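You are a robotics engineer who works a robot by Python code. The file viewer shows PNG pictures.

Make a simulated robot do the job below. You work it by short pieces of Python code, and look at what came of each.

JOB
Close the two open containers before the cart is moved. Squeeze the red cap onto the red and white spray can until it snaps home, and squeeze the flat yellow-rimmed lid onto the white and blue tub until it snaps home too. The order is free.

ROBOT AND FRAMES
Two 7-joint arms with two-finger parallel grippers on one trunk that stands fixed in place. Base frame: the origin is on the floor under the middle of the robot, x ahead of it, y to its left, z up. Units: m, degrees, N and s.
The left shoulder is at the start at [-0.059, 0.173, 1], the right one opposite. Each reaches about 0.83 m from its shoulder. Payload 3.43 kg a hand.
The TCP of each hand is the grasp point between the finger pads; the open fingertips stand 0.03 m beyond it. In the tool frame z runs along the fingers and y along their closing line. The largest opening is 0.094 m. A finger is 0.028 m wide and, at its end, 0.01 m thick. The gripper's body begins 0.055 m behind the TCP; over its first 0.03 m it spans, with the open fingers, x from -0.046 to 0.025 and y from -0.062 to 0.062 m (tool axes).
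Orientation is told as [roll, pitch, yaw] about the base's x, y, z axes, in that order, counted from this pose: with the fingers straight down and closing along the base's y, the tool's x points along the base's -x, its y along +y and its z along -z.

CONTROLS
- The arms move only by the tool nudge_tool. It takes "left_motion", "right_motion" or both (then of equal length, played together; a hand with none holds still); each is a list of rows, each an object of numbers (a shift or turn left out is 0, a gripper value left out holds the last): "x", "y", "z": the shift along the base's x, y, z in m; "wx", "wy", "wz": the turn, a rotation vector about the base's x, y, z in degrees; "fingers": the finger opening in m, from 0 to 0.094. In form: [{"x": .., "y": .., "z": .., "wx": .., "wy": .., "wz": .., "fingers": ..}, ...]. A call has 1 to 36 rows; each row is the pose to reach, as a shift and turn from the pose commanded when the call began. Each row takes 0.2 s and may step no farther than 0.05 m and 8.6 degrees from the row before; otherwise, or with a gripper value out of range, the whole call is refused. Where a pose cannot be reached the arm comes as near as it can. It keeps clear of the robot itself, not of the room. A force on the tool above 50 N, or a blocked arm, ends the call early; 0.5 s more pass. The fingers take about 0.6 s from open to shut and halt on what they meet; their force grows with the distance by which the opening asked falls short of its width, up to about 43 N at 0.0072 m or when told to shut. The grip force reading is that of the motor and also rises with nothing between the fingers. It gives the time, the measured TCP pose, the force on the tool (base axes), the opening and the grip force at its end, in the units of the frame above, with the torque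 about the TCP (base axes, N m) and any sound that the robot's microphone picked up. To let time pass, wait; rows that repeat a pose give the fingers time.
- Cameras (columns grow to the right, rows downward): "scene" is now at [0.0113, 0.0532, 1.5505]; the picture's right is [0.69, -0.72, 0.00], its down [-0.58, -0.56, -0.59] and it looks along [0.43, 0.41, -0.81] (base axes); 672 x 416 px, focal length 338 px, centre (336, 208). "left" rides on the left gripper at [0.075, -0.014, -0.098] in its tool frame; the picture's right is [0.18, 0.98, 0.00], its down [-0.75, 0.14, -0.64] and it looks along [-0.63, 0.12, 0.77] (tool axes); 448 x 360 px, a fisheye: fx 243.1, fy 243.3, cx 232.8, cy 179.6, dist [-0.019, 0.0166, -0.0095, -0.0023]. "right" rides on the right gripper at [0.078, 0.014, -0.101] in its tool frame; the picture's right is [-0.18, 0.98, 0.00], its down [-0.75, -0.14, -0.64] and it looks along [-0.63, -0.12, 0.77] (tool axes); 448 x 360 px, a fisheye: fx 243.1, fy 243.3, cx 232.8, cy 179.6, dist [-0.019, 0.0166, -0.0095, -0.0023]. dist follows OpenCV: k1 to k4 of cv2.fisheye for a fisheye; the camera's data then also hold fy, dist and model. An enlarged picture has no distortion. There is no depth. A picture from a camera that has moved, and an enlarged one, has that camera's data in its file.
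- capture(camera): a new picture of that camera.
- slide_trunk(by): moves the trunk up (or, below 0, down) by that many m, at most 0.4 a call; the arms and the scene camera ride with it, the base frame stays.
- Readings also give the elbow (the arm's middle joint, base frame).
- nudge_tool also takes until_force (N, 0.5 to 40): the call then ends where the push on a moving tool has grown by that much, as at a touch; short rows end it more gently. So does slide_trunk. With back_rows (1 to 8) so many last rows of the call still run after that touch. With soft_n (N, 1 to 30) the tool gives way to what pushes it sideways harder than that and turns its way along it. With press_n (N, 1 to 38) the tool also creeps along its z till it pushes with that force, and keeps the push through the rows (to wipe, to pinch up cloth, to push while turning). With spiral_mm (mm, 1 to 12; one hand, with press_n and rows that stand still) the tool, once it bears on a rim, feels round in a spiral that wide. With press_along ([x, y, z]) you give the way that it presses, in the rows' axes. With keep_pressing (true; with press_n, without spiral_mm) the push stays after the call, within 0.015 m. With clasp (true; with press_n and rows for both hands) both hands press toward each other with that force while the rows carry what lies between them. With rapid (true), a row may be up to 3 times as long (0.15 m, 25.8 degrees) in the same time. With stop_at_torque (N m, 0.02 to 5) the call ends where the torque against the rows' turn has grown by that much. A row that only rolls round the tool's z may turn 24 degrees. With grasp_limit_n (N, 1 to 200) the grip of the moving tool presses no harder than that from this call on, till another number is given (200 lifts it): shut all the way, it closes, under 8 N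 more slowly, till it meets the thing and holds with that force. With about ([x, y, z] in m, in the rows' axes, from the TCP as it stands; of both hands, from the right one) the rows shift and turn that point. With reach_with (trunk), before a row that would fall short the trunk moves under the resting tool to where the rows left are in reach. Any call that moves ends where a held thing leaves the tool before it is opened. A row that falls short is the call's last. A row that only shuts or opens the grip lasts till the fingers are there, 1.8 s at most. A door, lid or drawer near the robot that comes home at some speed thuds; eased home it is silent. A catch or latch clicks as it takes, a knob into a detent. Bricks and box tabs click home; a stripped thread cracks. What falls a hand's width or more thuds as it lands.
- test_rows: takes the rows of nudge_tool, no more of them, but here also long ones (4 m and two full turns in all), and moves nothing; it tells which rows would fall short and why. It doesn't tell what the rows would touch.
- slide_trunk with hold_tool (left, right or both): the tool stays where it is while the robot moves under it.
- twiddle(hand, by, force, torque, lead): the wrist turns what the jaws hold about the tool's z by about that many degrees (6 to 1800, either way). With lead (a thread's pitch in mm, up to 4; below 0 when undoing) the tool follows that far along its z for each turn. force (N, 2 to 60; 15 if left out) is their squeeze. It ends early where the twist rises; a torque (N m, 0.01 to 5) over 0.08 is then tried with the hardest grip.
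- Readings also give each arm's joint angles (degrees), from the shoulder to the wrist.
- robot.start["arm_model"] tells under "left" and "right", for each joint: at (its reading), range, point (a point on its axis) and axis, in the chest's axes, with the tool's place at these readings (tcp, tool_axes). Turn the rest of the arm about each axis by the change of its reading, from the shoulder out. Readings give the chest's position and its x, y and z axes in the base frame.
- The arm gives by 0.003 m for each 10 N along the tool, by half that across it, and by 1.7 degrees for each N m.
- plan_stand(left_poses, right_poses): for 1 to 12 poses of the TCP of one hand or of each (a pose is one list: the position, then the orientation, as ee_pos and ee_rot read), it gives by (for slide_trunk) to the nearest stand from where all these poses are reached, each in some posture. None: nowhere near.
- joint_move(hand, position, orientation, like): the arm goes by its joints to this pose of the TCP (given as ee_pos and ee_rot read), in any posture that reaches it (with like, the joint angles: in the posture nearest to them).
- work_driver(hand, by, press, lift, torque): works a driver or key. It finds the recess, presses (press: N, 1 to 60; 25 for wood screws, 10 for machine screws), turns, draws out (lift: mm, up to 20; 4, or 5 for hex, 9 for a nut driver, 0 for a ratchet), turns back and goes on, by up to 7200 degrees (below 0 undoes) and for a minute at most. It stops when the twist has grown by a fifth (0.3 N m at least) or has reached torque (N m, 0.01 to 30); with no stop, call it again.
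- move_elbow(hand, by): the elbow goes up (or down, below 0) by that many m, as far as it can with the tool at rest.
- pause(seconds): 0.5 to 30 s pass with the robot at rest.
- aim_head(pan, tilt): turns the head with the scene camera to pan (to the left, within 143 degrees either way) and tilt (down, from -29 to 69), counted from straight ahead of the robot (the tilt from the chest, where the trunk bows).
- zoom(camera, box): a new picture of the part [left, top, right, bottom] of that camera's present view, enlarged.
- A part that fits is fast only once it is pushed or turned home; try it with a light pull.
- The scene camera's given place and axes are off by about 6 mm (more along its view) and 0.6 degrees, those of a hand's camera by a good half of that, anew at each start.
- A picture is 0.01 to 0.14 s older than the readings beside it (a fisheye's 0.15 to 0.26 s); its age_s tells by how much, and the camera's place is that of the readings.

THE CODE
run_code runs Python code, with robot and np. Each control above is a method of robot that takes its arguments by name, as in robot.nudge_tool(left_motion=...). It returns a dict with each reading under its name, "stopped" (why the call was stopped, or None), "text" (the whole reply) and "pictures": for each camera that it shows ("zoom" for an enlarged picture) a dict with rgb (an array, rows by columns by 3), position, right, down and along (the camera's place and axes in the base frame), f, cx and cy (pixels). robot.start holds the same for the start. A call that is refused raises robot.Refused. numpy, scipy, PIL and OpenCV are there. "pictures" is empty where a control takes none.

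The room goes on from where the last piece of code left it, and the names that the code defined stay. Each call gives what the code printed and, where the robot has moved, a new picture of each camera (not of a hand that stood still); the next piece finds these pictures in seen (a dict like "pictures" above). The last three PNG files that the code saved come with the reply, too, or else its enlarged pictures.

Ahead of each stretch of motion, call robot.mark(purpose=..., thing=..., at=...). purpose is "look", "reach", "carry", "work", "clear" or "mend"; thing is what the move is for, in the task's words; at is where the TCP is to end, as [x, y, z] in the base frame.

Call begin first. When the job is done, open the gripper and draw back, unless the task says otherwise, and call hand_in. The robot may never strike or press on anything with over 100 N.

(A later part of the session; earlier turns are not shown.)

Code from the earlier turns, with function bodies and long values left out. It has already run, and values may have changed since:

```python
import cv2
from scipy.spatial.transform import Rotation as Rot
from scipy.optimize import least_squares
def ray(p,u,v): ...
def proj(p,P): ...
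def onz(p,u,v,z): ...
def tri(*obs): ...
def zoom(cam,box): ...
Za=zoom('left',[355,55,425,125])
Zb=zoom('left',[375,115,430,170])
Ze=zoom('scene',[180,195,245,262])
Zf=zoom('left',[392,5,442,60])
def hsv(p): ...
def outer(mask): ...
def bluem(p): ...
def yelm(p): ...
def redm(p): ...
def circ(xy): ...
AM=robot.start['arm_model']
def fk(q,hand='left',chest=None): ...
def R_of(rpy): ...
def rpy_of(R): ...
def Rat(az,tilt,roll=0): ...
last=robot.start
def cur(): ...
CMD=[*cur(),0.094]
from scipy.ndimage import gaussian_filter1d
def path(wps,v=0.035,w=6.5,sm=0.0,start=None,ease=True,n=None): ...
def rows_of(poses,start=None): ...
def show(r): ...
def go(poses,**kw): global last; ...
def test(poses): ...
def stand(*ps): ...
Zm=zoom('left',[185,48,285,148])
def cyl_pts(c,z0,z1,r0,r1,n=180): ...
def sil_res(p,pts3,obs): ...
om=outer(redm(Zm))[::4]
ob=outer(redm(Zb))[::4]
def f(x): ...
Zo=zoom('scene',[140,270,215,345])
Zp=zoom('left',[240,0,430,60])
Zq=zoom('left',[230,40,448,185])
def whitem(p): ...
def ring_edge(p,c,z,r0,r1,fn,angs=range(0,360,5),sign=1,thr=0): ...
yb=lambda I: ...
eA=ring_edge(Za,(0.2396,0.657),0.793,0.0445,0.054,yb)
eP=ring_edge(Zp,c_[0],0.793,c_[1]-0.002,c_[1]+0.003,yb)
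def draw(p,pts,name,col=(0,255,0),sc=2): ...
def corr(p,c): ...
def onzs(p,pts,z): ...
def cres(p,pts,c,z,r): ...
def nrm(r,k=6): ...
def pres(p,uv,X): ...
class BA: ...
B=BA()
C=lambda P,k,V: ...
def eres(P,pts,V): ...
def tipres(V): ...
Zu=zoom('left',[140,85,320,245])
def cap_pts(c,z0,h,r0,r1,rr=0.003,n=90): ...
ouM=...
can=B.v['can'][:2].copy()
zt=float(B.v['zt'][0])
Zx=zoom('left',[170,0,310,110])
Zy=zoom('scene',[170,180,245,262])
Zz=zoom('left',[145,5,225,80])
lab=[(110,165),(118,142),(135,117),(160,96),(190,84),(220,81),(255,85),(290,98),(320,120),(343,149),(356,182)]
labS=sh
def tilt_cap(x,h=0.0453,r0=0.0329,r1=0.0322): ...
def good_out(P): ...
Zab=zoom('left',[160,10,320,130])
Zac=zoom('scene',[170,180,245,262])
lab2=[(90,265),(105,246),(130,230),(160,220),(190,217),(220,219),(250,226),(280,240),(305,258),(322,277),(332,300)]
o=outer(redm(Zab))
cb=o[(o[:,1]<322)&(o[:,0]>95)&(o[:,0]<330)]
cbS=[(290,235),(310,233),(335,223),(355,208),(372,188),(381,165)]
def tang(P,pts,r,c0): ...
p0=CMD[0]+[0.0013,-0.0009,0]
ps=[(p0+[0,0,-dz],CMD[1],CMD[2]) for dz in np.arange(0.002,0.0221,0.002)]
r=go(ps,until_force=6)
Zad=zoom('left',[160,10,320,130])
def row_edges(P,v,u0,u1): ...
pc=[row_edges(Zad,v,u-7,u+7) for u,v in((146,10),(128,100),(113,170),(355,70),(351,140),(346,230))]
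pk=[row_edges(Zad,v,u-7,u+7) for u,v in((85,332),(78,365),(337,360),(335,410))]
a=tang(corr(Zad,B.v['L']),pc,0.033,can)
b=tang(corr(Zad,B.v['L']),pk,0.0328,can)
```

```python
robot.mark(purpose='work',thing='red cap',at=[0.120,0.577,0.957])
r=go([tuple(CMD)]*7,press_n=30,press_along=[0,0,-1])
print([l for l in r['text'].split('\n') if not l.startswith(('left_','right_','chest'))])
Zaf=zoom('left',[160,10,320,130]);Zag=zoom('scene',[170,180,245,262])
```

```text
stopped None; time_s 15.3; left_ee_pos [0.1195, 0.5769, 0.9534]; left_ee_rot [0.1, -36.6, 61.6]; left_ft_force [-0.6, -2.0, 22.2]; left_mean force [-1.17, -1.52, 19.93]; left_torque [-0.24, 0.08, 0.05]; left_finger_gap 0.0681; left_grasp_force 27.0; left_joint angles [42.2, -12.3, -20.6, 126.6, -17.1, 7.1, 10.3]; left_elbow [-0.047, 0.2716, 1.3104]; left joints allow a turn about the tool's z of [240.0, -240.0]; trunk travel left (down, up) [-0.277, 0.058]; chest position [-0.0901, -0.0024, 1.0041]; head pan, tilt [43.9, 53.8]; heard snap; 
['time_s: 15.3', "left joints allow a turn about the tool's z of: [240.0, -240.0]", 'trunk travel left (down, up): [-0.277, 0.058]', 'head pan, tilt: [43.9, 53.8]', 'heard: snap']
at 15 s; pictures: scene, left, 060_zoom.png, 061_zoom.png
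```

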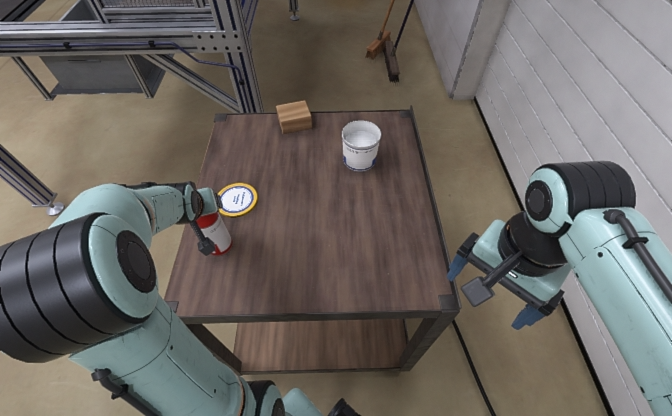

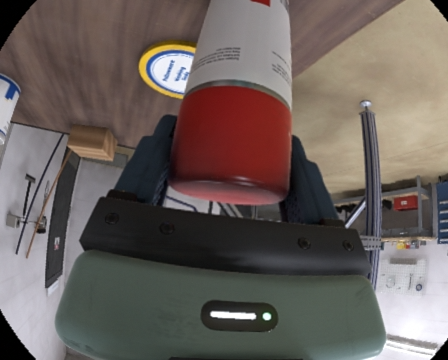

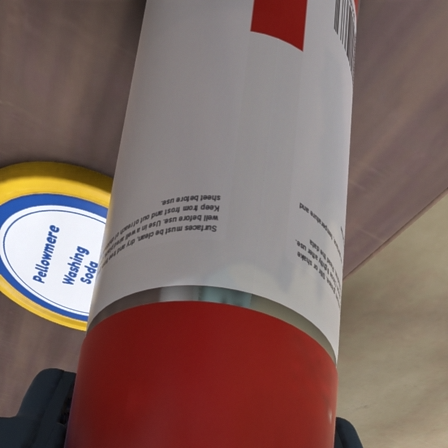

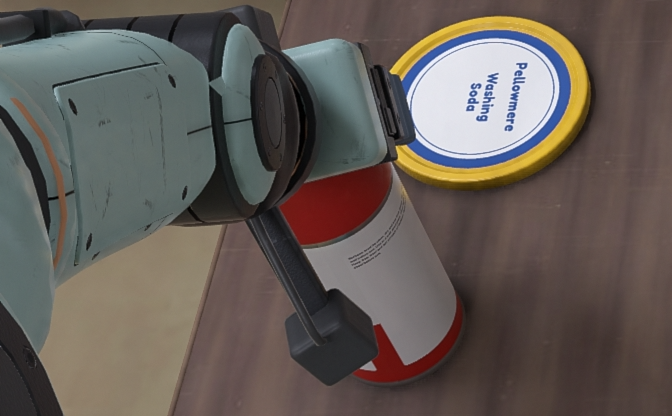

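```python
robot.mark(purpose='work',thing='red cap',at=[0.1195,0.577,0.958])
p0=CMD[0].copy()
r=go([(p0+[0,0,dz],CMD[1],CMD[2]) for dz in (0.002,0.004,0.006,0.007,0.007,0.007)])
Zah=zoom('left',[160,10,320,130]);Zai=zoom('scene',[170,180,245,262])
```

```text
stopped None; time_s 16.6; left_ee_pos [0.1196, 0.577, 0.9532]; left_ee_rot [0.1, -36.4, 61.7]; left_ft_force [-1.3, -1.5, 10.2]; left_mean force [-0.41, -1.5, 9.73]; left_torque [-0.04, 0.02, 0.01]; left_finger_gap 0.0679; left_grasp_force 25.8; left_joint angles [42.4, -12.4, -20.4, 126.6, -17.1, 7.4, 10.3]; left_elbow [-0.0481, 0.2682, 1.3109]; left joints allow a turn about the tool's z of [240.0, -250.0]; trunk travel left (down, up) [-0.277, 0.058]; chest position [-0.0891, -0.0009, 1.0041]; head pan, tilt [43.9, 53.8];
at 17 s; pictures: scene, 064_zoom.png, 065_zoom.png
```

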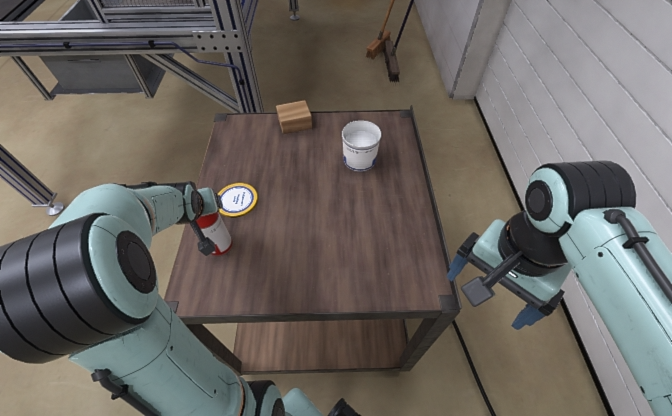

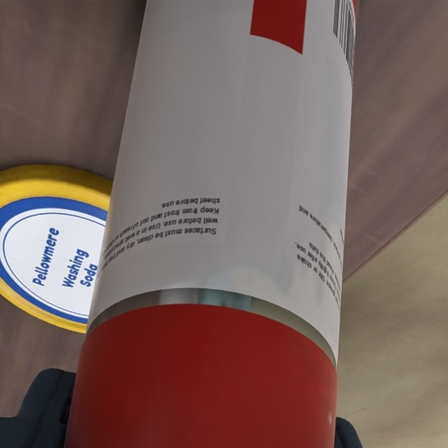

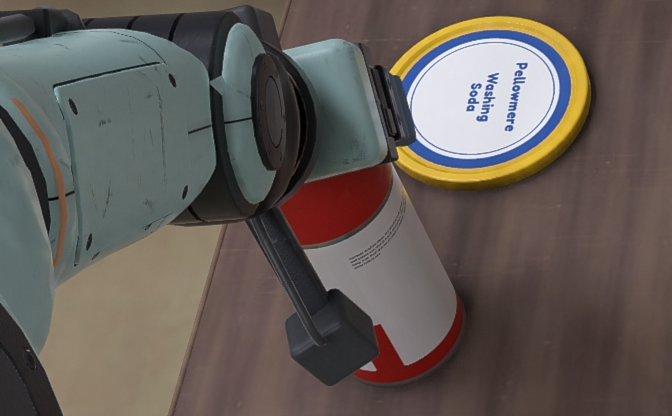

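```python
CMD[0],CMD[1]=cur();p0=CMD[0].copy()
r=go([(p0+[0,0,dz],CMD[1],CMD[2]) for dz in (0.003,0.006,0.009,0.0105,0.0105,0.0105)])
CMD[0],CMD[1]=cur()
Zah=zoom('left',[160,10,320,130]);Zai=zoom('scene',[170,180,245,262])
```

```text
stopped None; time_s 17.9; left_ee_pos [0.1198, 0.5777, 0.9602]; left_ee_rot [0.3, -36.0, 61.6]; left_ft_force [0.6, 0.3, -2.7]; left_mean force [-0.37, -0.16, -3.32]; left_torque [0.01, 0.05, -0.02]; left_finger_gap 0.0679; left_grasp_force 25.8; left_joint angles [42.2, -13.3, -20.3, 126.0, -17.1, 9.2, 10.1]; left_elbow [-0.0519, 0.2677, 1.3078]; left joints allow a turn about the tool's z of [230.0, -240.0]; trunk travel left (down, up) [-0.277, 0.058]; chest position [-0.0892, 0.0002, 1.0036]; head pan, tilt [43.9, 53.8];
at 18 s; pictures: scene, left, 068_zoom.png, 069_zoom.png
```

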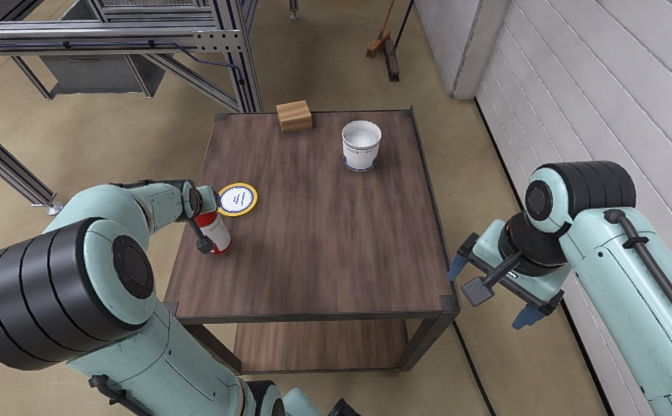

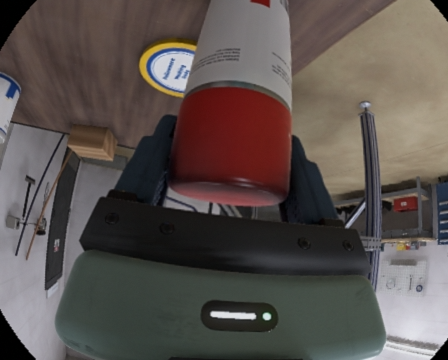

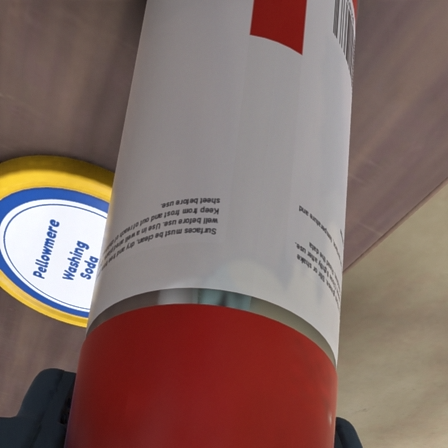

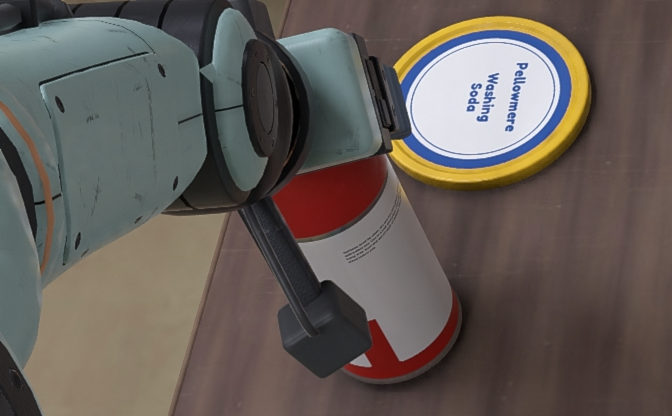

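```python
rng_=np.array(AM['left']['range'])
def ik(p,R,q0,w=1e-4):
    q0=np.array(q0,float)
    def F(q):
        t,Rt,_=fk(q);return np.r_[(t-p),0.2*Rot.from_matrix(Rt@R.T).as_rotvec(),w*(q-q0)*0.1]
    s=least_squares(F,np.clip(q0,rng_[:,0]+.1,rng_[:,1]-.1),bounds=(rng_[:,0],rng_[:,1]));return s.x,np.linalg.norm(s.fun[:6])
def sim(poses,q=None,every=1):
    q=np.array(last['left_joint angles'] if q is None else q,float)
    for i,(p,R,f) in enumerate(poses):
        q,e=ik(p,R,q);J=fk(q)[2]
        if i%every==0 or i==len(poses)-1: print(i,np.round(p,3),np.round(q),'err',round(e,4),'elbow',np.round(J[3],2),'wrist',np.round(J[5],2))
    return q
def tlong(*wps): print(robot.test_rows(left_motion=rows_of([(np.array(p,float),R,CMD[2]) for p,R in wps]))['text'])
for roll in (90,-90):
  for az,p in ((0,(0.06,0.732,0.797)),(15,(0.06,0.72,0.797)),(30,(0.065,0.71,0.797))):
    print('---',roll,az,stand((np.array(p),Rat(az,90,roll))))
    tlong(((0.15,0.72,1.03),Rat(50,30)),((0.06,0.76,0.92),Rat(az,70,roll)),(p,Rat(az,90,roll)))
ps=path([((0.15,0.72,1.03),Rat(50,30),None),((0.06,0.76,0.92),Rat(0,70,90),None),((0.06,0.732,0.797),Rat(0,90,90),None)])
sim(ps,every=3)
```

```text
--- 90 0 by: -0.2
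left hand would fall short: row 3 (row 3: joint 2, 7 at its end (1 is at the shoulder); short by 0.108 m and 21.0 degrees; another posture of the arm reaches the last pose; with reach_with the robot looks for a place from which the rows are in reach)
--- 90 15 by: -0.2
left hand would fall short: row 3 (row 3: joint 2, 7 at its end (1 is at the shoulder); short by 0.098 m and 18.0 degrees; another posture of the arm reaches the last pose; with reach_with the robot looks for a place from which the rows are in reach)
--- 90 30 by: 0.0
left hand would fall short: row 3 (row 3: joint 2, 7 at its end (1 is at the shoulder); short by 0.09 m and 15.0 degrees; another posture of the arm reaches the last pose; with reach_with the robot looks for a place from which the rows are in reach)
--- -90 0 by: -0.2
every row is in reach
--- -90 15 by: -0.2
every row is in reach
--- -90 30 by: 0.0
every row is in reach
0 [0.122 0.588 0.965] [ 38. -13. -24. 123. -15.  12.   7.] err 0.0 elbow [-0.05  0.27  1.31] wrist [0.06 0.48 1.13]
3 [0.139 0.669 1.005] [ 25.  -1. -45.  97.  19.  32. -31.] err 0.0 elbow [-0.01  0.31  1.29] wrist [0.08 0.58 1.18]
6 [0.144 0.723 1.023] [ 39.  10. -42.  81.  39.  44. -56.] err 0.0 elbow [0.03 0.35 1.26] wrist [0.07 0.64 1.19]
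9 [0.131 0.728 1.007] [ 47.   9. -37.  90.  61.  39. -95.] err 0.0 elbow [0.02 0.35 1.26] wrist [0.03 0.63 1.16]
12 [0.118 0.734 0.991] [  56.   12.  -35.   94.   83.   46. -134.] err 0.0 elbow [0.02 0.36 1.25] wrist [-0.01  0.63  1.12]
15 [0.105 0.74  0.975] [  63.   18.  -33.   92.   95.   60. -161.] err 0.0 elbow [0.02 0.39 1.23] wrist [-0.04  0.65  1.08]
18 [0.092 0.746 0.959] [  48.   44.  -76.   86.  122.   97. -172.] err 0.0 elbow [0.09 0.43 1.12] wrist [-0.08  0.67  1.05]
21 [0.079 0.752 0.943] [  56.   64.  -92.   74.  149.  115. -172.] err 0.0111 elbow [0.08 0.47 1.02] wrist [-0.1   0.71  1.02]
24 [0.066 0.757 0.927] [  77.   70.  -94.   38.  164.  115. -172.] err 0.0376 elbow [-0.02  0.5   1.  ] wrist [-0.12  0.78  1.01]
27 [0.06  0.747 0.865] [  95.   77.  -79.    2.  164.  102. -172.] err 0.0664 elbow [-0.13  0.49  0.96] wrist [-0.14  0.79  0.93]
30 [0.06  0.732 0.797] [  95.   86.  -70.    2.  164.  102. -172.] err 0.0933 elbow [-0.13  0.48  0.91] wrist [-0.14  0.77  0.83]
at 18 s; pictures: scene
```

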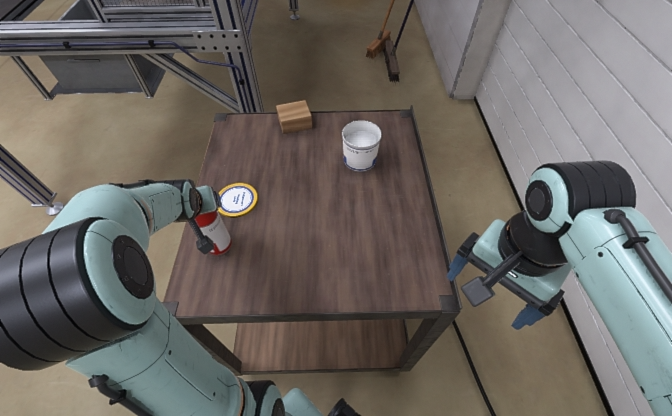

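```python
robot.mark(purpose='clear',thing='spray can',at=[0.12,0.578,0.953])
p0=CMD[0].copy()
r=go([(p0+[0,0,-dz],CMD[1],CMD[2]) for dz in (0.003,0.006,0.008,0.008)]+[(p0+[0,0,-0.008],CMD[1],0.092)])
T7=cur()
Zaj=zoom('left',[130,25,210,110])
def lid_pts(c,z0,h,r): return cap_pts(c,z0,h,r,r,0.001,120)
for P,k in((Zy,'S'),(Za,'L'),(Zz,'L'),(Zaj,'L')):
    Q=corr(P,B.v[k]);o=outer(yelm(P))
    if P is Zz: o=o[o[:,0]<300]
    if P is Zaj: o=o[o[:,0]<250]
    o=o[np.abs(sil_res(Q,lid_pts(B.v['lid'][:2],zt,0.0095,0.0595),o))<4][::5]
    s=least_squares(lambda x:sil_res(Q,lid_pts(x[:2],zt,x[2],x[3]),o),[*B.v['lid'][:2],0.009,0.0595],loss='soft_l1',f_scale=0.2,x_scale=0.001);print(s.x,np.std(s.fun))
```

```text
stopped None; time_s 19.2; left_ee_pos [0.1194, 0.5782, 0.9517]; left_ee_rot [-0.1, -36.2, 62.1]; left_ft_force [-0.2, -0.4, -0.3]; left_mean force [-0.22, -0.08, 0.59]; left_torque [0.0, 0.01, 0.01]; left_finger_gap 0.0922; left_grasp_force 0.0; left_joint angles [42.3, -12.4, -20.6, 126.8, -16.9, 7.3, 10.3]; left_elbow [-0.0488, 0.2723, 1.3117]; left joints allow a turn about the tool's z of [240.0, -240.0]; trunk travel left (down, up) [-0.277, 0.058]; chest position [-0.0892, -0.0, 1.0036]; head pan, tilt [43.9, 53.8]; 
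[0.234  0.6621 0.0085 0.0586] 0.2459517810348595
[0.2336 0.6615 0.0092 0.0586] 0.23427062187944728
[0.2331 0.6585 0.0087 0.0579] 0.12722319492357392
[0.2344 0.6603 0.0086 0.0584] 0.12125403748905965
at 19 s; pictures: scene, left, 085_zoom.png
```

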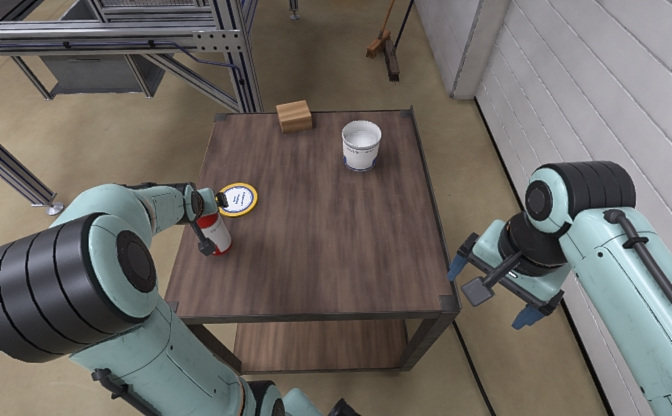

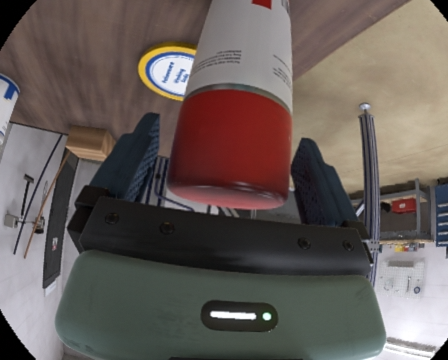

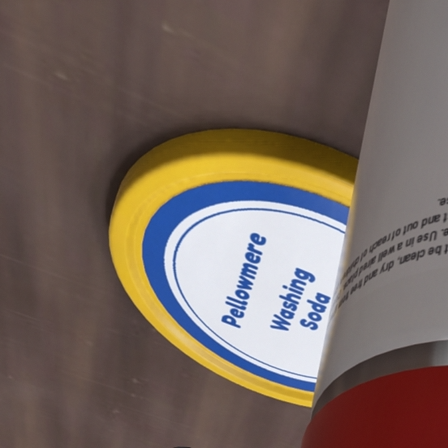

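```python
import itertools
def box(xr,yr,zr,n=4): return np.array(list(itertools.product(np.linspace(*xr,n),np.linspace(*yr,n),np.linspace(*zr,n))))
def hand_parts(f):
    a=np.linspace(0,2*np.pi,16,endpoint=False)
    ring=lambda r,z:np.c_[r*np.cos(a),r*np.sin(a),np.full(16,z)]
    fg=np.r_[box((-.014,.014),(f/2,f/2+.01),(0.008,.03)),box((-.016,.016),(f/2,f/2+.019),(-.055,0.008))]
    return dict(fing=np.r_[fg,fg*[1,-1,1]],body=box((-.046,.03),(-.068,.068),(-.125,-.055),6),cam=box((.055,.118),(-.042,.012),(-.145,-.082)),
                wrist=np.concatenate([ring(.05,z) for z in(-.13,-.16)]+[ring(.065,z) for z in(-.18,-.205,-.24)]))
nE=np.array([np.cos(B.v['edge'][1]),np.sin(B.v['edge'][1])]);dE=B.v['edge'][0];tE=np.array([nE[1],-nE[0]])
tub=B.v['tub'][:2].copy()
def dcyl(P,c,r,ztop):
    a=np.linalg.norm(P[:,:2]-c,axis=1)-r;b=P[:,2]-ztop
    return np.where((a>0)&(b>0),np.hypot(a,b),np.maximum(a,b))
def dtab(P):
    a=P[:,:2]@nE-dE;b=P[:,2]-zt
    return np.where((a>0)&(b>0),np.hypot(a,b),np.maximum(a,b))
def clear(poses,q=None,verbose=False):
    q=np.array(last['left_joint angles'] if q is None else q,float);best={}
    for i,(p,R,f) in enumerate(poses):
        q,e=ik(p,R,q);J=fk(q)[2]
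        parts={k:(p+v@R.T,0) for k,v in hand_parts(f).items()}
        parts['fore']=(np.linspace(J[4],J[5],10),0.055);parts['elb']=(J[3][None],0.07)
        for k,(P,rad) in parts.items():
            for o,d in(('can',dcyl(P,can,0.034,0.967)),('tab',dtab(P)),('tub',dcyl(P,tub,0.056,0.897))):
                m=d.min()-rad
                if m<best.get((k,o),(9,))[0]: best[(k,o)]=(round(float(m),3),i)
        if e>0.001: print('short',i,e,np.round(q))
        elif verbose and i%3==0: print(i,np.round(q),np.round(J[3],2))
    print({k:v for k,v in best.items() if v[0]<0.06},'q end',np.round(q));return q
lid=np.array([0.2337,0.6605]);pa=150;pu=np.array([np.cos(np.radians(pa)),np.sin(np.radians(pa))]);Rp=Rat(pa,0)
st=lid-0.079*pu
ps=path([((0.122,0.579,1.035),Rat(62,34),0.092),((0.26,0.612,1.02),Rat(120,8),0.05),(np.r_[st,0.91],Rp,0.05),(np.r_[st,0.85],Rp,0.05)],sm=0.8,w=7)
test(ps);q=clear(ps,verbose=True)
cF=lid+pu*((dE-0.014-lid@nE)/(pu@nE));print(cF)
en=cF-0.067*pu
ps2=path([(np.r_[st,0.825],Rp,0.05),(np.r_[en,0.825],Rp,0.05)],start=ps[-1]);q=clear(ps2,q)
Rg=Rat(0,90,-90);gp=np.r_[cF+[-0.075,0.006],0.7965]
ps3=path([(np.r_[en-0.008*pu,0.86],Rp,0.05),((0.16,0.72,0.95),Rat(135,12),0.05),((0.08,0.77,0.97),Rat(60,50,-60),0.05),((0.03,0.73,0.88),Rat(8,80,-88),0.05),(gp+[-0.035,-0.01,0.005],Rg,0.05),(gp,Rg,0.05)],start=ps2[-1],sm=1,w=7);print(len(ps3));q=clear(ps3,q,True)
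```

```text
20 every row is in reach
0 [ 43. -14. -19. 125. -17.  11.  11.] [-0.05  0.26  1.31]
3 [ 44. -17. -13. 114. -17.  30.  17.] [-0.06  0.25  1.31]
6 [ 47.  -7.  -4. 100. -21.  46.  42.] [-0.02  0.28  1.3 ]
9 [ 45.   5.  -2.  81. -20.  63.  61.] [0.03 0.33 1.27]
12 [ 44.  19.  -3.  60. -14.  78.  76.] [0.08 0.36 1.22]
15 [44. 28. -4. 55. -8. 76. 94.] [0.1  0.39 1.18]
18 [ 45.  35.  -4.  57.  -5.  67. 101.] [0.12 0.4  1.15]
{('fing', 'can'): (0.009, 1), ('fing', 'tab'): (0.028, 19), ('body', 'can'): (0.031, 0)} q end [ 45.  36.  -4.  58.  -4.  65. 101.]
[0.1296 0.7206]
{('fing', 'can'): (0.054, 6), ('fing', 'tab'): (0.003, 1), ('body', 'can'): (0.03, 5), ('wrist', 'can'): (0.048, 6), ('fore', 'can'): (0.048, 6)} q end [61. 36. -3. 61.  0. 61. 85.]
25
0 [61. 35. -3. 61. -0. 62. 85.] [0.07 0.43 1.15]
3 [59. 30. -5. 55. -6. 71. 78.] [0.06 0.42 1.17]
6 [64. 20. -4. 68. -7. 53. 67.] [0.04 0.4  1.22]
9 [80. 12.  5. 86. 14. 26. 39.] [0.   0.37 1.25]
12 [116.  16.  36.  94.  73.  21. -31.] [-0.05  0.38  1.25]
15 [124.  28.  40.  92.  79.  43. -46.] [-0.1   0.41  1.21]
18 [124.  43.  40.  80.  70.  64. -46.] [-0.15  0.45  1.14]
21 [118.  63.  38.  62.  62.  82. -45.] [-0.17  0.48  1.04]
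24 [110.  73.  38.  48.  60.  87. -42.] [-0.15  0.48  0.97]
{('fing', 'can'): (0.054, 0), ('fing', 'tab'): (0.012, 24), ('body', 'can'): (0.03, 0), ('cam', 'can'): (0.015, 12), ('cam', 'tab'): (0.017, 24), ('wrist', 'can'): (0.048, 0), ('fore', 'can'): (0.056, 0)} q end [110.  73.  38.  48.  60.  87. -42.]
at 19 s; pictures: scene
```

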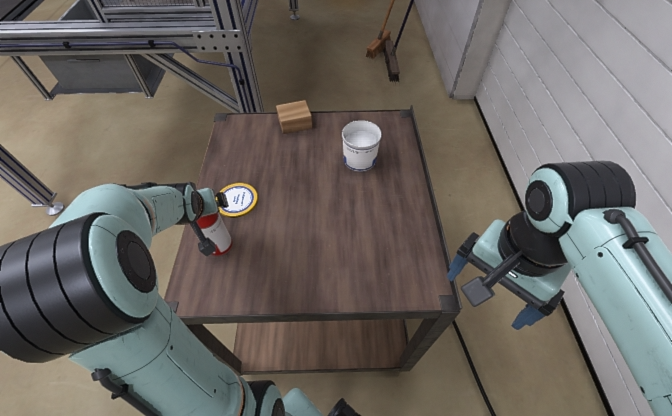

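```python
robot.mark(purpose='reach',thing='yellow-rimmed lid',at=[*map(float,st),0.825])
ps=[(p,R,0.092 if i<4 else f) for i,(p,R,f) in enumerate(ps)]
r=go(ps)
T8=cur();L8=r['pictures'].get('left');print(r['pictures'].keys())
uv=proj(corr(L8,B.v['L']),lid_pts(lid,zt,0.0087,0.0585));Zak=zoom('left',[*(uv.min(0)-12),*(uv.max(0)+12)])
draw(Zak,proj(corr(Zak,B.v['L']),cyl_pts(lid,zt,zt+0.0087,0.0585,0.0585,60)),'a.png')
```

```text
stopped None; time_s 23.7; left_ee_pos [0.3004, 0.6199, 0.8499]; left_ee_rot [0.1, -0.1, 150.3]; left_ft_force [-0.1, 0.1, 0.1]; left_torque [0.02, -0.04, 0.01]; left_finger_gap 0.05; left_grasp_force 0.0; left_joint angles [46.0, 36.3, -3.3, 57.7, -5.4, 65.6, 102.0]; left_elbow [0.1143, 0.4093, 1.1478]; left joints allow a turn about the tool's z of [290.0, -80.0]; trunk travel left (down, up) [-0.277, 0.058]; chest position [-0.0892, -0.0, 1.0036]; head pan, tilt [43.9, 53.8]; 
dict_keys([])
Traceback (most recent call last):
  File "code30", line 6, in <module>
    uv=proj(corr(L8,B.v['L']),lid_pts(lid,zt,0.0087,0.0585));Zak=zoom('left',[*(uv.min(0)-12),*(uv.max(0)+12)])
            ~~~~^^^^^^^^^^^^^
  File "code13", line 3, in corr
    A=np.stack([p['right'],p['down'],p['along']],1);U,_,Vt=np.linalg.svd(A);A=U@Vt
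                ~^^^^^^^^^
TypeError: 'NoneType' object is not subscriptable
at 24 s; pictures: scene, left
```

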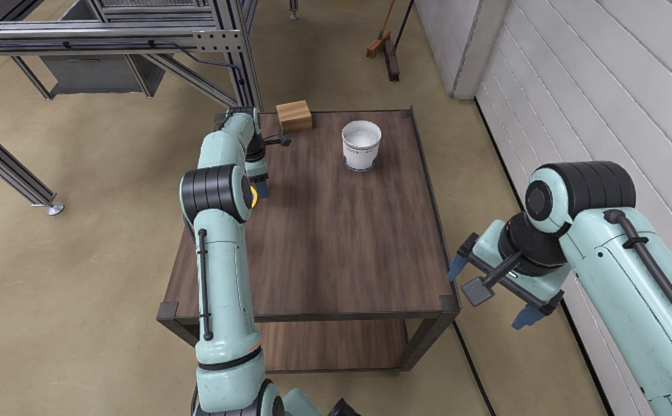

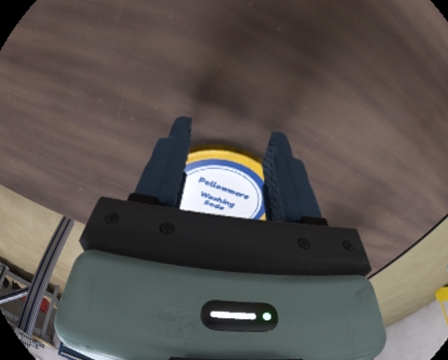

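```python
L8=seen['left']
Zak=zoom('left',[170,130,280,230]);Zal=zoom('left',[0,165,100,250])
Q=corr(Zak,B.v['L'])
eK=ring_edge(Q,lid,0.8003,0.0445,0.055,yb,angs=range(-110,50,4),thr=3)
eK=eK[(eK[:,0]>95)&(eK[:,0]<365)]
for z in (0.797,0.799,0.801,0.803): print(z,circ(onzs(Q,eK,z)[:,:2]))
draw(Zak,np.r_[eK,proj(Q,cyl_pts(lid,zt,zt+0.0087,0.0585,0.0585,60))],'a.png')
edge3=lambda: np.array([np.r_[dE*nE+s*tE,zt] for s in np.arange(0.35,1.0,0.01)])
draw(Zal,proj(corr(Zal,B.v['L']),edge3()),'b.png')
```

```text
0.797 (array([0.231 , 0.6585]), np.float64(0.04866118600157607), np.float64(5.490777879571325e-05))
0.799 (array([0.2328, 0.6576]), np.float64(0.04804466885808762), np.float64(5.4212119899622954e-05))
0.801 (array([0.2346, 0.6568]), np.float64(0.04742815171464057), np.float64(5.3516461003485285e-05))
0.803 (array([0.2365, 0.6559]), np.float64(0.04681163457116956), np.float64(5.2820802107368487e-05))
at 24 s; pictures: a.png, b.png
```

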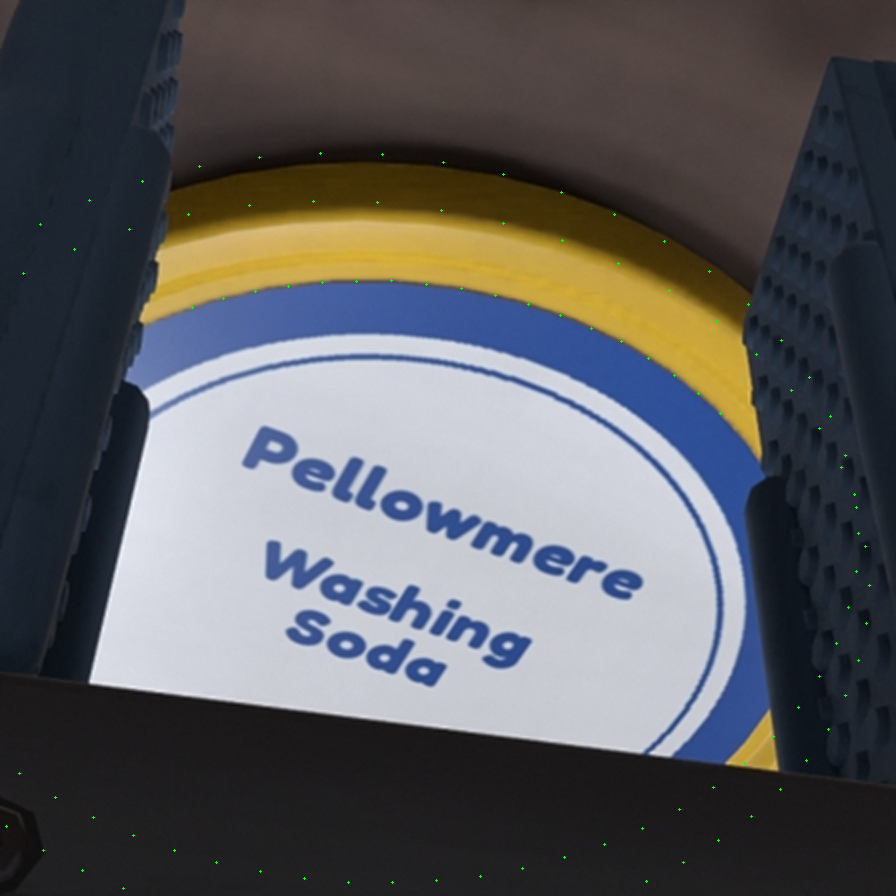

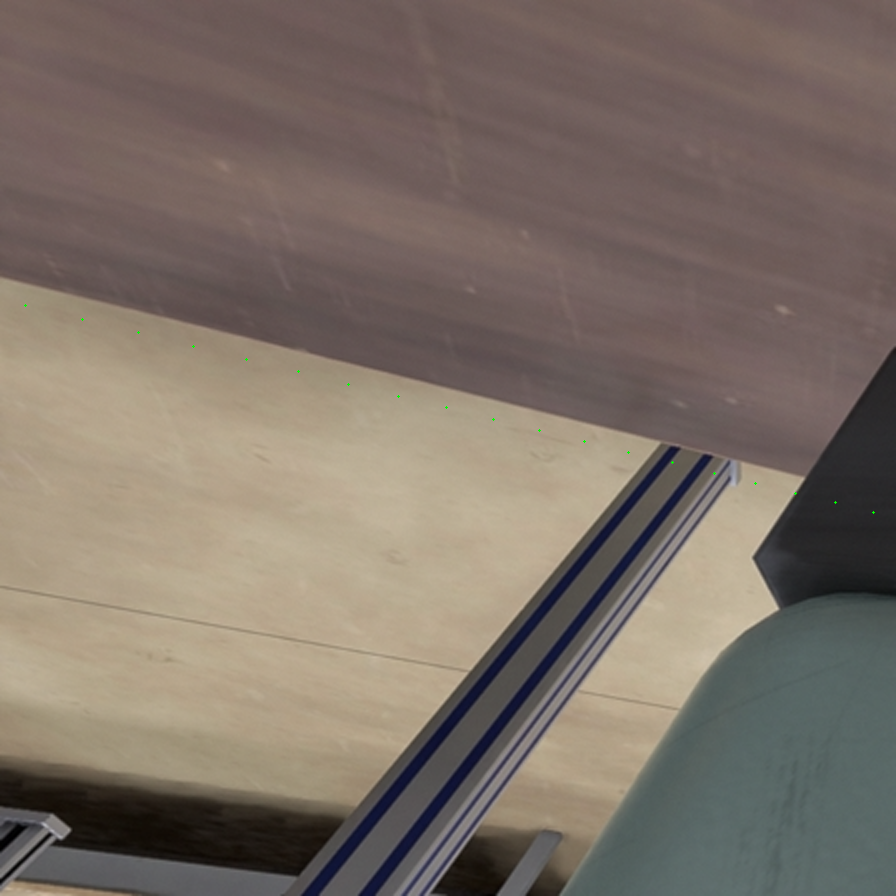

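```python
from scipy.ndimage import map_coordinates
def line_edge(P,a,b,n=8,w=7):
    a=np.array(a,float);b=np.array(b,float);d=(b-a)/np.linalg.norm(b-a);nn=np.array([-d[1],d[0]])
    I=cv2.GaussianBlur(P['rgb'].astype(np.float32),(0,0),0.9)[...,1];out=[]
    for s in np.linspace(0,1,n):
        t=np.linspace(-w,w,10*w+1);q=a+s*(b-a)+t[:,None]*nn
        v=np.mean([map_coordinates(I,[(q+k*d)[:,1],(q+k*d)[:,0]],order=1,mode='nearest') for k in range(-3,4)],0)
        out.append(q[np.abs(gaussian_filter1d(v,3,order=1)).argmax()])
    return np.array(out)
EO=[('E0',Zf,'L','P0',line_edge(Zf,(187,30),(174,280))),('E0b',Za,'L','P0',line_edge(Za,(443,250),(433,430),w=4)),('E1',Zq,'L','P1',line_edge(Zq,(440,127),(130,297))),
    ('E4',Zx,'L','P4',line_edge(Zx,(440,143),(365,221))),('E5',Zab,'L','P5',line_edge(Zab,(440,170),(345,252))),('E6',Zad,'L','P6',line_edge(Zad,(440,183),(355,259))),
    ('E8',Zal,'L','P8',line_edge(Zal,(10,141),(320,218))),('ES',Zo,'S',None,line_edge(Zo,(302,10),(259,165))),('ES2',Zy,'S',None,line_edge(Zy,(215,250),(172,400)))]
for n,P,k,pp,e in EO:
    q=onzs(corr(P,B.v[k]),e,zt)[:,:2];print(n,(q@tE)[[0,-1]],q@nE)
for pp in('P0','P1','P2','P4','P5','P6','P7','P8'): B.var(pp,np.zeros(6),[.0007]*3+[.003]*3)
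def C2(P,k,pp,V):
    c=V[k].copy()
    if pp: c[:6]+=V[pp]
    return corr(P,c)
B.t=[t for t in B.t if not t[0].startswith(('e0','e1','eS','cap','lidL'))]
for n,P,k,pp,e in EO: B.t.append((n,lambda V,P=P,k=k,pp=pp,e=e:nrm(eres(C2(P,k,pp,V),e,V),3)))
for n,P,pp,e in(('cap0',Zb,'P0',ob[::6]),('cap1',Zm,'P1',om[::6]),('cap2',Zu,'P2',ouM)):
    B.t.append((n,lambda V,P=P,e=e,pp=pp:nrm(sil_res(C2(P,'L',pp,V),cap_pts(V['cap'][:2],V['zt'][0],*V['cap'][2:],n=60),e))/0.4))
eZ=ring_edge(corr(Zz,B.v['L']),lid,0.8003,0.044,0.055,yb,thr=3);eZ=eZ[eZ[:,0]<300]
eJ=ring_edge(corr(Zaj,B.v['L']),lid,0.8003,0.044,0.055,yb,thr=3);eJ=eJ[eJ[:,0]<300]
for n,P,pp,e in(('lidL0',Za,'P0',eA),('lidL1',Zp,'P1',eP),('lidL4',Zz,'P4',eZ),('lidL7',Zaj,'P7',eJ),('lidL8',Zak,'P8',eK)):
    B.t.append((n,lambda V,P=P,pp=pp,e=e:nrm(cres(C2(P,'L',pp,V),e,V['lid'][:2],V['lid'][2],V['lid'][3]))/0.15))
B.t.append(('lidh',lambda V:(V['lid'][2]-V['zt']-0.008)/0.0008))
B.var('lab',[0.917,0.033])
for n,P,k,pp,e in(('labS',Ze,'S',None,labS),('lab4',Zx,'L','P4',lab),('lab5',Zab,'L','P5',lab2)):
    B.t.append((n,lambda V,P=P,k=k,pp=pp,e=e:nrm(cres(C2(P,k,pp,V),e,V['can'][:2],*V['lab']))/0.5))
B.solve()
print('edge at s=0.6', (B.v['edge'][0]-0.6*tE@[np.cos(B.v['edge'][1]),np.sin(B.v['edge'][1])]))
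```

```text
E0 [0.3488 0.4836] [0.4332 0.4332 0.4331 0.4332 0.4331 0.4332 0.433  0.4327]
E0b [0.7162 0.8503] [0.4328 0.4328 0.4329 0.4343 0.4342 0.4343 0.4343 0.4344]
E1 [0.6285 0.794 ] [0.4338 0.4337 0.4336 0.4337 0.4335 0.4335 0.4328 0.4327]
E4 [0.5168 0.5628] [0.4305 0.432  0.4319 0.4318 0.4318 0.4318 0.4307 0.4306]
E5 [0.5043 0.5638] [0.4306 0.4299 0.4305 0.4306 0.4304 0.4303 0.4301 0.4297]
E6 [0.5054 0.5597] [0.4316 0.4317 0.4324 0.4324 0.4324 0.4322 0.4322 0.4319]
E8 [0.9178 0.7967] [0.4252 0.425  0.4248 0.4249 0.4249 0.4251 0.4252 0.4252]
ES [0.4155 0.3445] [0.4342 0.4342 0.4342 0.4342 0.4343 0.4343 0.4343 0.4343]
ES2 [0.5397 0.4512] [0.4341 0.434  0.4341 0.4325 0.4325 0.4324 0.4341 0.4341]
S [ 0.0002 -0.0014 -0.0032 -0.0032 -0.0023  0.0065 -0.0001] +- [0.0024 0.0018 0.0038 0.002  0.0025 0.0019 0.0043]
L [ 0.0027  0.0017 -0.0118 -0.0008 -0.0023 -0.0013 -0.0017] +- [0.0003 0.0007 0.0009 0.0017 0.0017 0.0017 0.0026]
R [-0.0019  0.0025 -0.0062 -0.0008 -0.002   0.0052 -0.0004] +- [0.0017 0.002  0.0029 0.0037 0.0038 0.0024 0.0046]
zt [0.7929] +- [0.001]
lid [0.2331 0.6581 0.801  0.0487] +- [0.0005 0.0007 0.0009 0.0001]
cap [0.3328 0.7581 0.0448 0.0327 0.0319] +- [0.0007 0.001  0.0004 0.0003 0.0002]
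p1 [0.3859 0.1052] +- [0.0011 0.001 ]
p2 [0.4238 0.0938] +- [0.0011 0.0011]
tub [0.5939 0.5127 0.8975 0.0553 0.0499] +- [0.0015 0.0011 0.0013 0.0003 0.001 ]
can [0.1164 0.5732 0.9545 0.0331] +- [0.0006 0.0011 0.0016 0.0007]
edge [0.4314 2.3508] +- [0.0024 0.004 ]
tip [0.0138 0.0477 0.0297] +- [0.0002 0.0003 0.0009]
P0 [ 0.0002 -0.0001  0.0001  0.0013 -0.0008 -0.0005] +- [0.0006 0.0006 0.0006 0.0018 0.0017 0.0019]
P1 [-0.     -0.0005 -0.0006  0.0025 -0.0003  0.0004] +- [0.0005 0.0005 0.0005 0.0024 0.0023 0.0024]
P2 [-0.0002  0.0002  0.0002 -0.0002 -0.0004  0.    ] +- [0.0005 0.0005 0.0006 0.0027 0.0028 0.0029]
P4 [-0.0001 -0.0002 -0.0004 -0.0011  0.0002 -0.0003] +- [0.0005 0.0006 0.0005 0.0019 0.0022 0.0023]
P5 [ 0.0006  0.0002  0.0002 -0.0006  0.0014  0.0002] +- [0.0005 0.0006 0.0006 0.0026 0.0028 0.0027]
P6 [-0.0001 -0.0001 -0.      0.0006 -0.0004 -0.0004] +- [0.0007 0.0007 0.0007 0.0027 0.0029 0.0028]
P7 [ 0.     -0.0002 -0.0001  0.0019 -0.0002 -0.0005] +- [0.0006 0.0006 0.0006 0.0019 0.0022 0.0025]
P8 [-0.0002  0.0003 -0.0004 -0.0011 -0.0017 -0.0019] +- [0.0006 0.0006 0.0007 0.0026 0.0028 0.0026]
lab [0.9191 0.0322] +- [0.0013 0.0003]
{'lidS': 0.5, 'p1S': 0.1, 'p1L': 0.2, 'p1R': 0.2, 'p2S': 0.3, 'p2L': 0.3, 'p2R': 0.1, 'rimS': 1.5, 'rimR': 1.3, 'baseS': 1.7, 'baseR': 2.1, 'baseL': 1.9, 'canbase': 1.0, 'nozS': 0.6, 'nozL': 1.1, 'tips': 1.4, 'E0': 0.6, 'E0b': 1.0, 'E1': 0.2, 'E4': 0.7, 'E5': 0.3, 'E6': 0.5, 'E8': 0.7, 'ES': 0.3, 'ES2': 0.5, 'cap0': 1.2, 'cap1': 0.7, 'cap2': 1.4, 'lidL0': 0.9, 'lidL1': 0.6, 'lidL4': 0.8, 'lidL7': 1.0, 'lidL8': 1.5, 'lidh': 0.2, 'labS': 0.9, 'lab4': 1.2, 'lab5': 1.1} 26.373903082949763
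edge at s=0.6 0.43015835016243614
at 24 s; pictures: none, as the robot has not moved
```

```python
zt=float(B.v['zt'][0]);lid=B.v['lid'][:2].copy();can=np.array([0.1165,0.5745]);tub=B.v['tub'][:2].copy()
nE=np.array([np.cos(B.v['edge'][1]),np.sin(B.v['edge'][1])]);dE=B.v['edge'][0];tE=np.array([nE[1],-nE[0]])
cF=lid+pu*((dE-0.0145-lid@nE)/(pu@nE));st=lid-0.077*pu;en=cF-0.0675*pu;print(cF,st,en)
robot.mark(purpose='work',thing='yellow-rimmed lid',at=[*map(float,en),0.8255])
ps=path([(np.r_[st,0.8255],Rp,0.05),(np.r_[en,0.8255],Rp,0.05)],v=0.009,sm=0.35)
test(ps);clear(ps[::3])
r=go(ps)
T9=cur();Zam=zoom('left',[110,130,350,240]);Zan=zoom('scene',[150,150,260,262])
```

```text
[0.1317 0.7166] [0.2998 0.6196] [0.1901 0.6829]
19 every row is in reach
{('fing', 'can'): (0.053, 6), ('fing', 'tab'): (0.003, 6), ('body', 'can'): (0.029, 6), ('wrist', 'can'): (0.047, 6), ('fore', 'can'): (0.049, 6)} q end [61. 35. -2. 62. -1. 61. 86.]
stopped None; time_s 27.7; left_ee_pos [0.1897, 0.683, 0.8256]; left_ee_rot [0.0, -0.1, 150.2]; left_ft_force [0.5, -0.1, -0.3]; left_torque [0.02, 0.01, 0.01]; left_finger_gap 0.05; left_grasp_force 0.0; left_joint angles [62.0, 35.5, 0.0, 62.2, -2.2, 60.7, 87.6]; left_elbow [0.066, 0.4363, 1.1442]; left joints allow a turn about the tool's z of [280.0, -100.0]; trunk travel left (down, up) [-0.277, 0.058]; chest position [-0.0892, -0.0, 1.0037]; head pan, tilt [43.9, 53.8];
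at 28 s; pictures: scene, left, 095_zoom.png, 096_zoom.png
```

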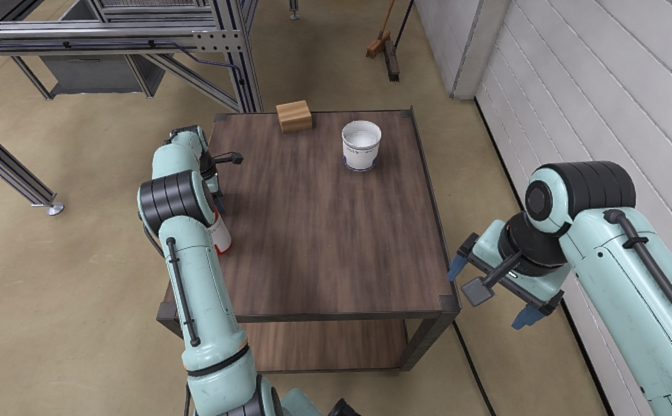

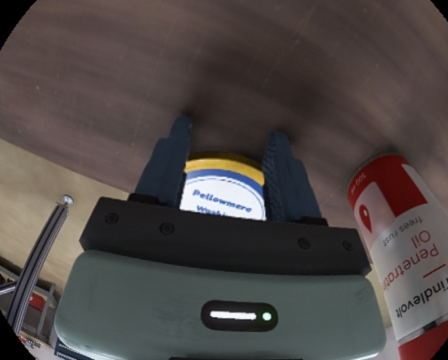

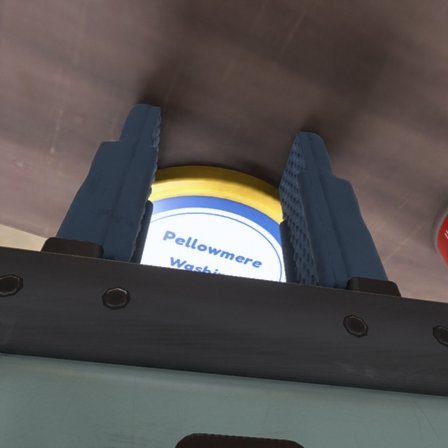

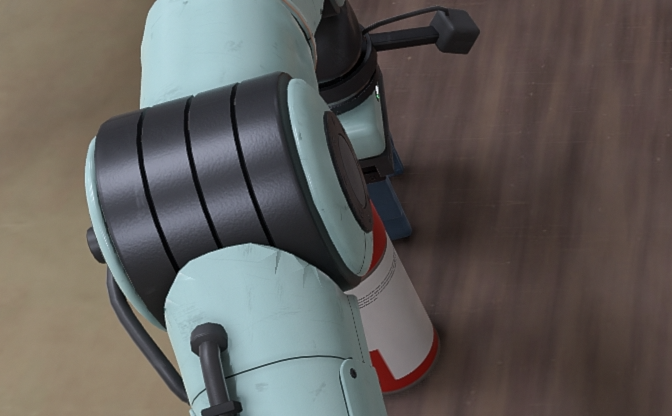

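```python
Zao=zoom('left',[170,130,280,230]);Zap=zoom('left',[0,120,140,210])
Q=corr(Zao,B.v['L'])
e=ring_edge(Q,cF,0.801,0.043,0.055,yb,angs=range(-90,30,3),thr=3);e=e[(e[:,0]>95)&(e[:,0]<365)]
s=least_squares(lambda c:cres(Q,e,c,0.801,0.0487),cF,x_scale=0.001);print(s.x,np.std(s.fun),'inside',dE-s.x@nE);c1=s.x
draw(Zao,np.r_[e,proj(Q,cyl_pts(c1,zt,zt+0.0087,0.0585,0.0585,60))],'a.png')
draw(Zap,proj(corr(Zap,B.v['L']),edge3()),'b.png')
Rg=Rat(0,90,-90);gp=np.r_[c1+[-0.0745,0.006],zt+0.0043]
def slerp(A,Bm,s): return Rot.from_rotvec(s*Rot.from_matrix(Bm@A.T).as_rotvec()).as_matrix()@A
pre2=gp+[-0.032,-0.006,0.003]
ps3=path([(np.r_[en-0.008*pu,0.85],Rp,0.05),((0.172,0.712,0.94),slerp(Rp,Rg,0.1),0.05),((0.085,0.785,0.96),slerp(Rp,Rg,0.5),0.05),((0.03,0.745,0.89),slerp(Rp,Rg,0.92),0.04),(pre2,Rg,0.04)],sm=0.8,w=6.5,v=0.03)
test(ps3);q=clear(ps3,None,True)
```

```text
[0.1299 0.7165] 0.053499219955776944 inside 0.01337935450200084
23 every row is in reach
0 [62. 34.  0. 62. -2. 61. 87.] [0.06 0.43 1.15]
3 [67. 28.  3. 60.  2. 65. 80.] [0.04 0.42 1.18]
6 [80. 24.  9. 63. 15. 60. 60.] [0.01 0.42 1.2 ]
9 [97. 27. 19. 64. 35. 57. 31.] [-0.04  0.43  1.19]
12 [110.  35.  29.  63.  50.  61.   5.] [-0.09  0.45  1.17]
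15 [118.  45.  37.  66.  59.  68. -19.] [-0.14  0.46  1.13]
18 [119.  59.  42.  59.  59.  80. -33.] [-0.17  0.47  1.06]
21 [115.  71.  42.  52.  57.  87. -42.] [-0.17  0.48  0.99]
{('fing', 'can'): (0.053, 0), ('fing', 'tab'): (0.012, 0), ('body', 'can'): (0.029, 0), ('cam', 'tab'): (0.035, 22), ('wrist', 'can'): (0.047, 0), ('fore', 'can'): (0.055, 0)} q end [115.  73.  41.  51.  57.  88. -42.]
at 28 s; pictures: scene, a.png, b.png
```

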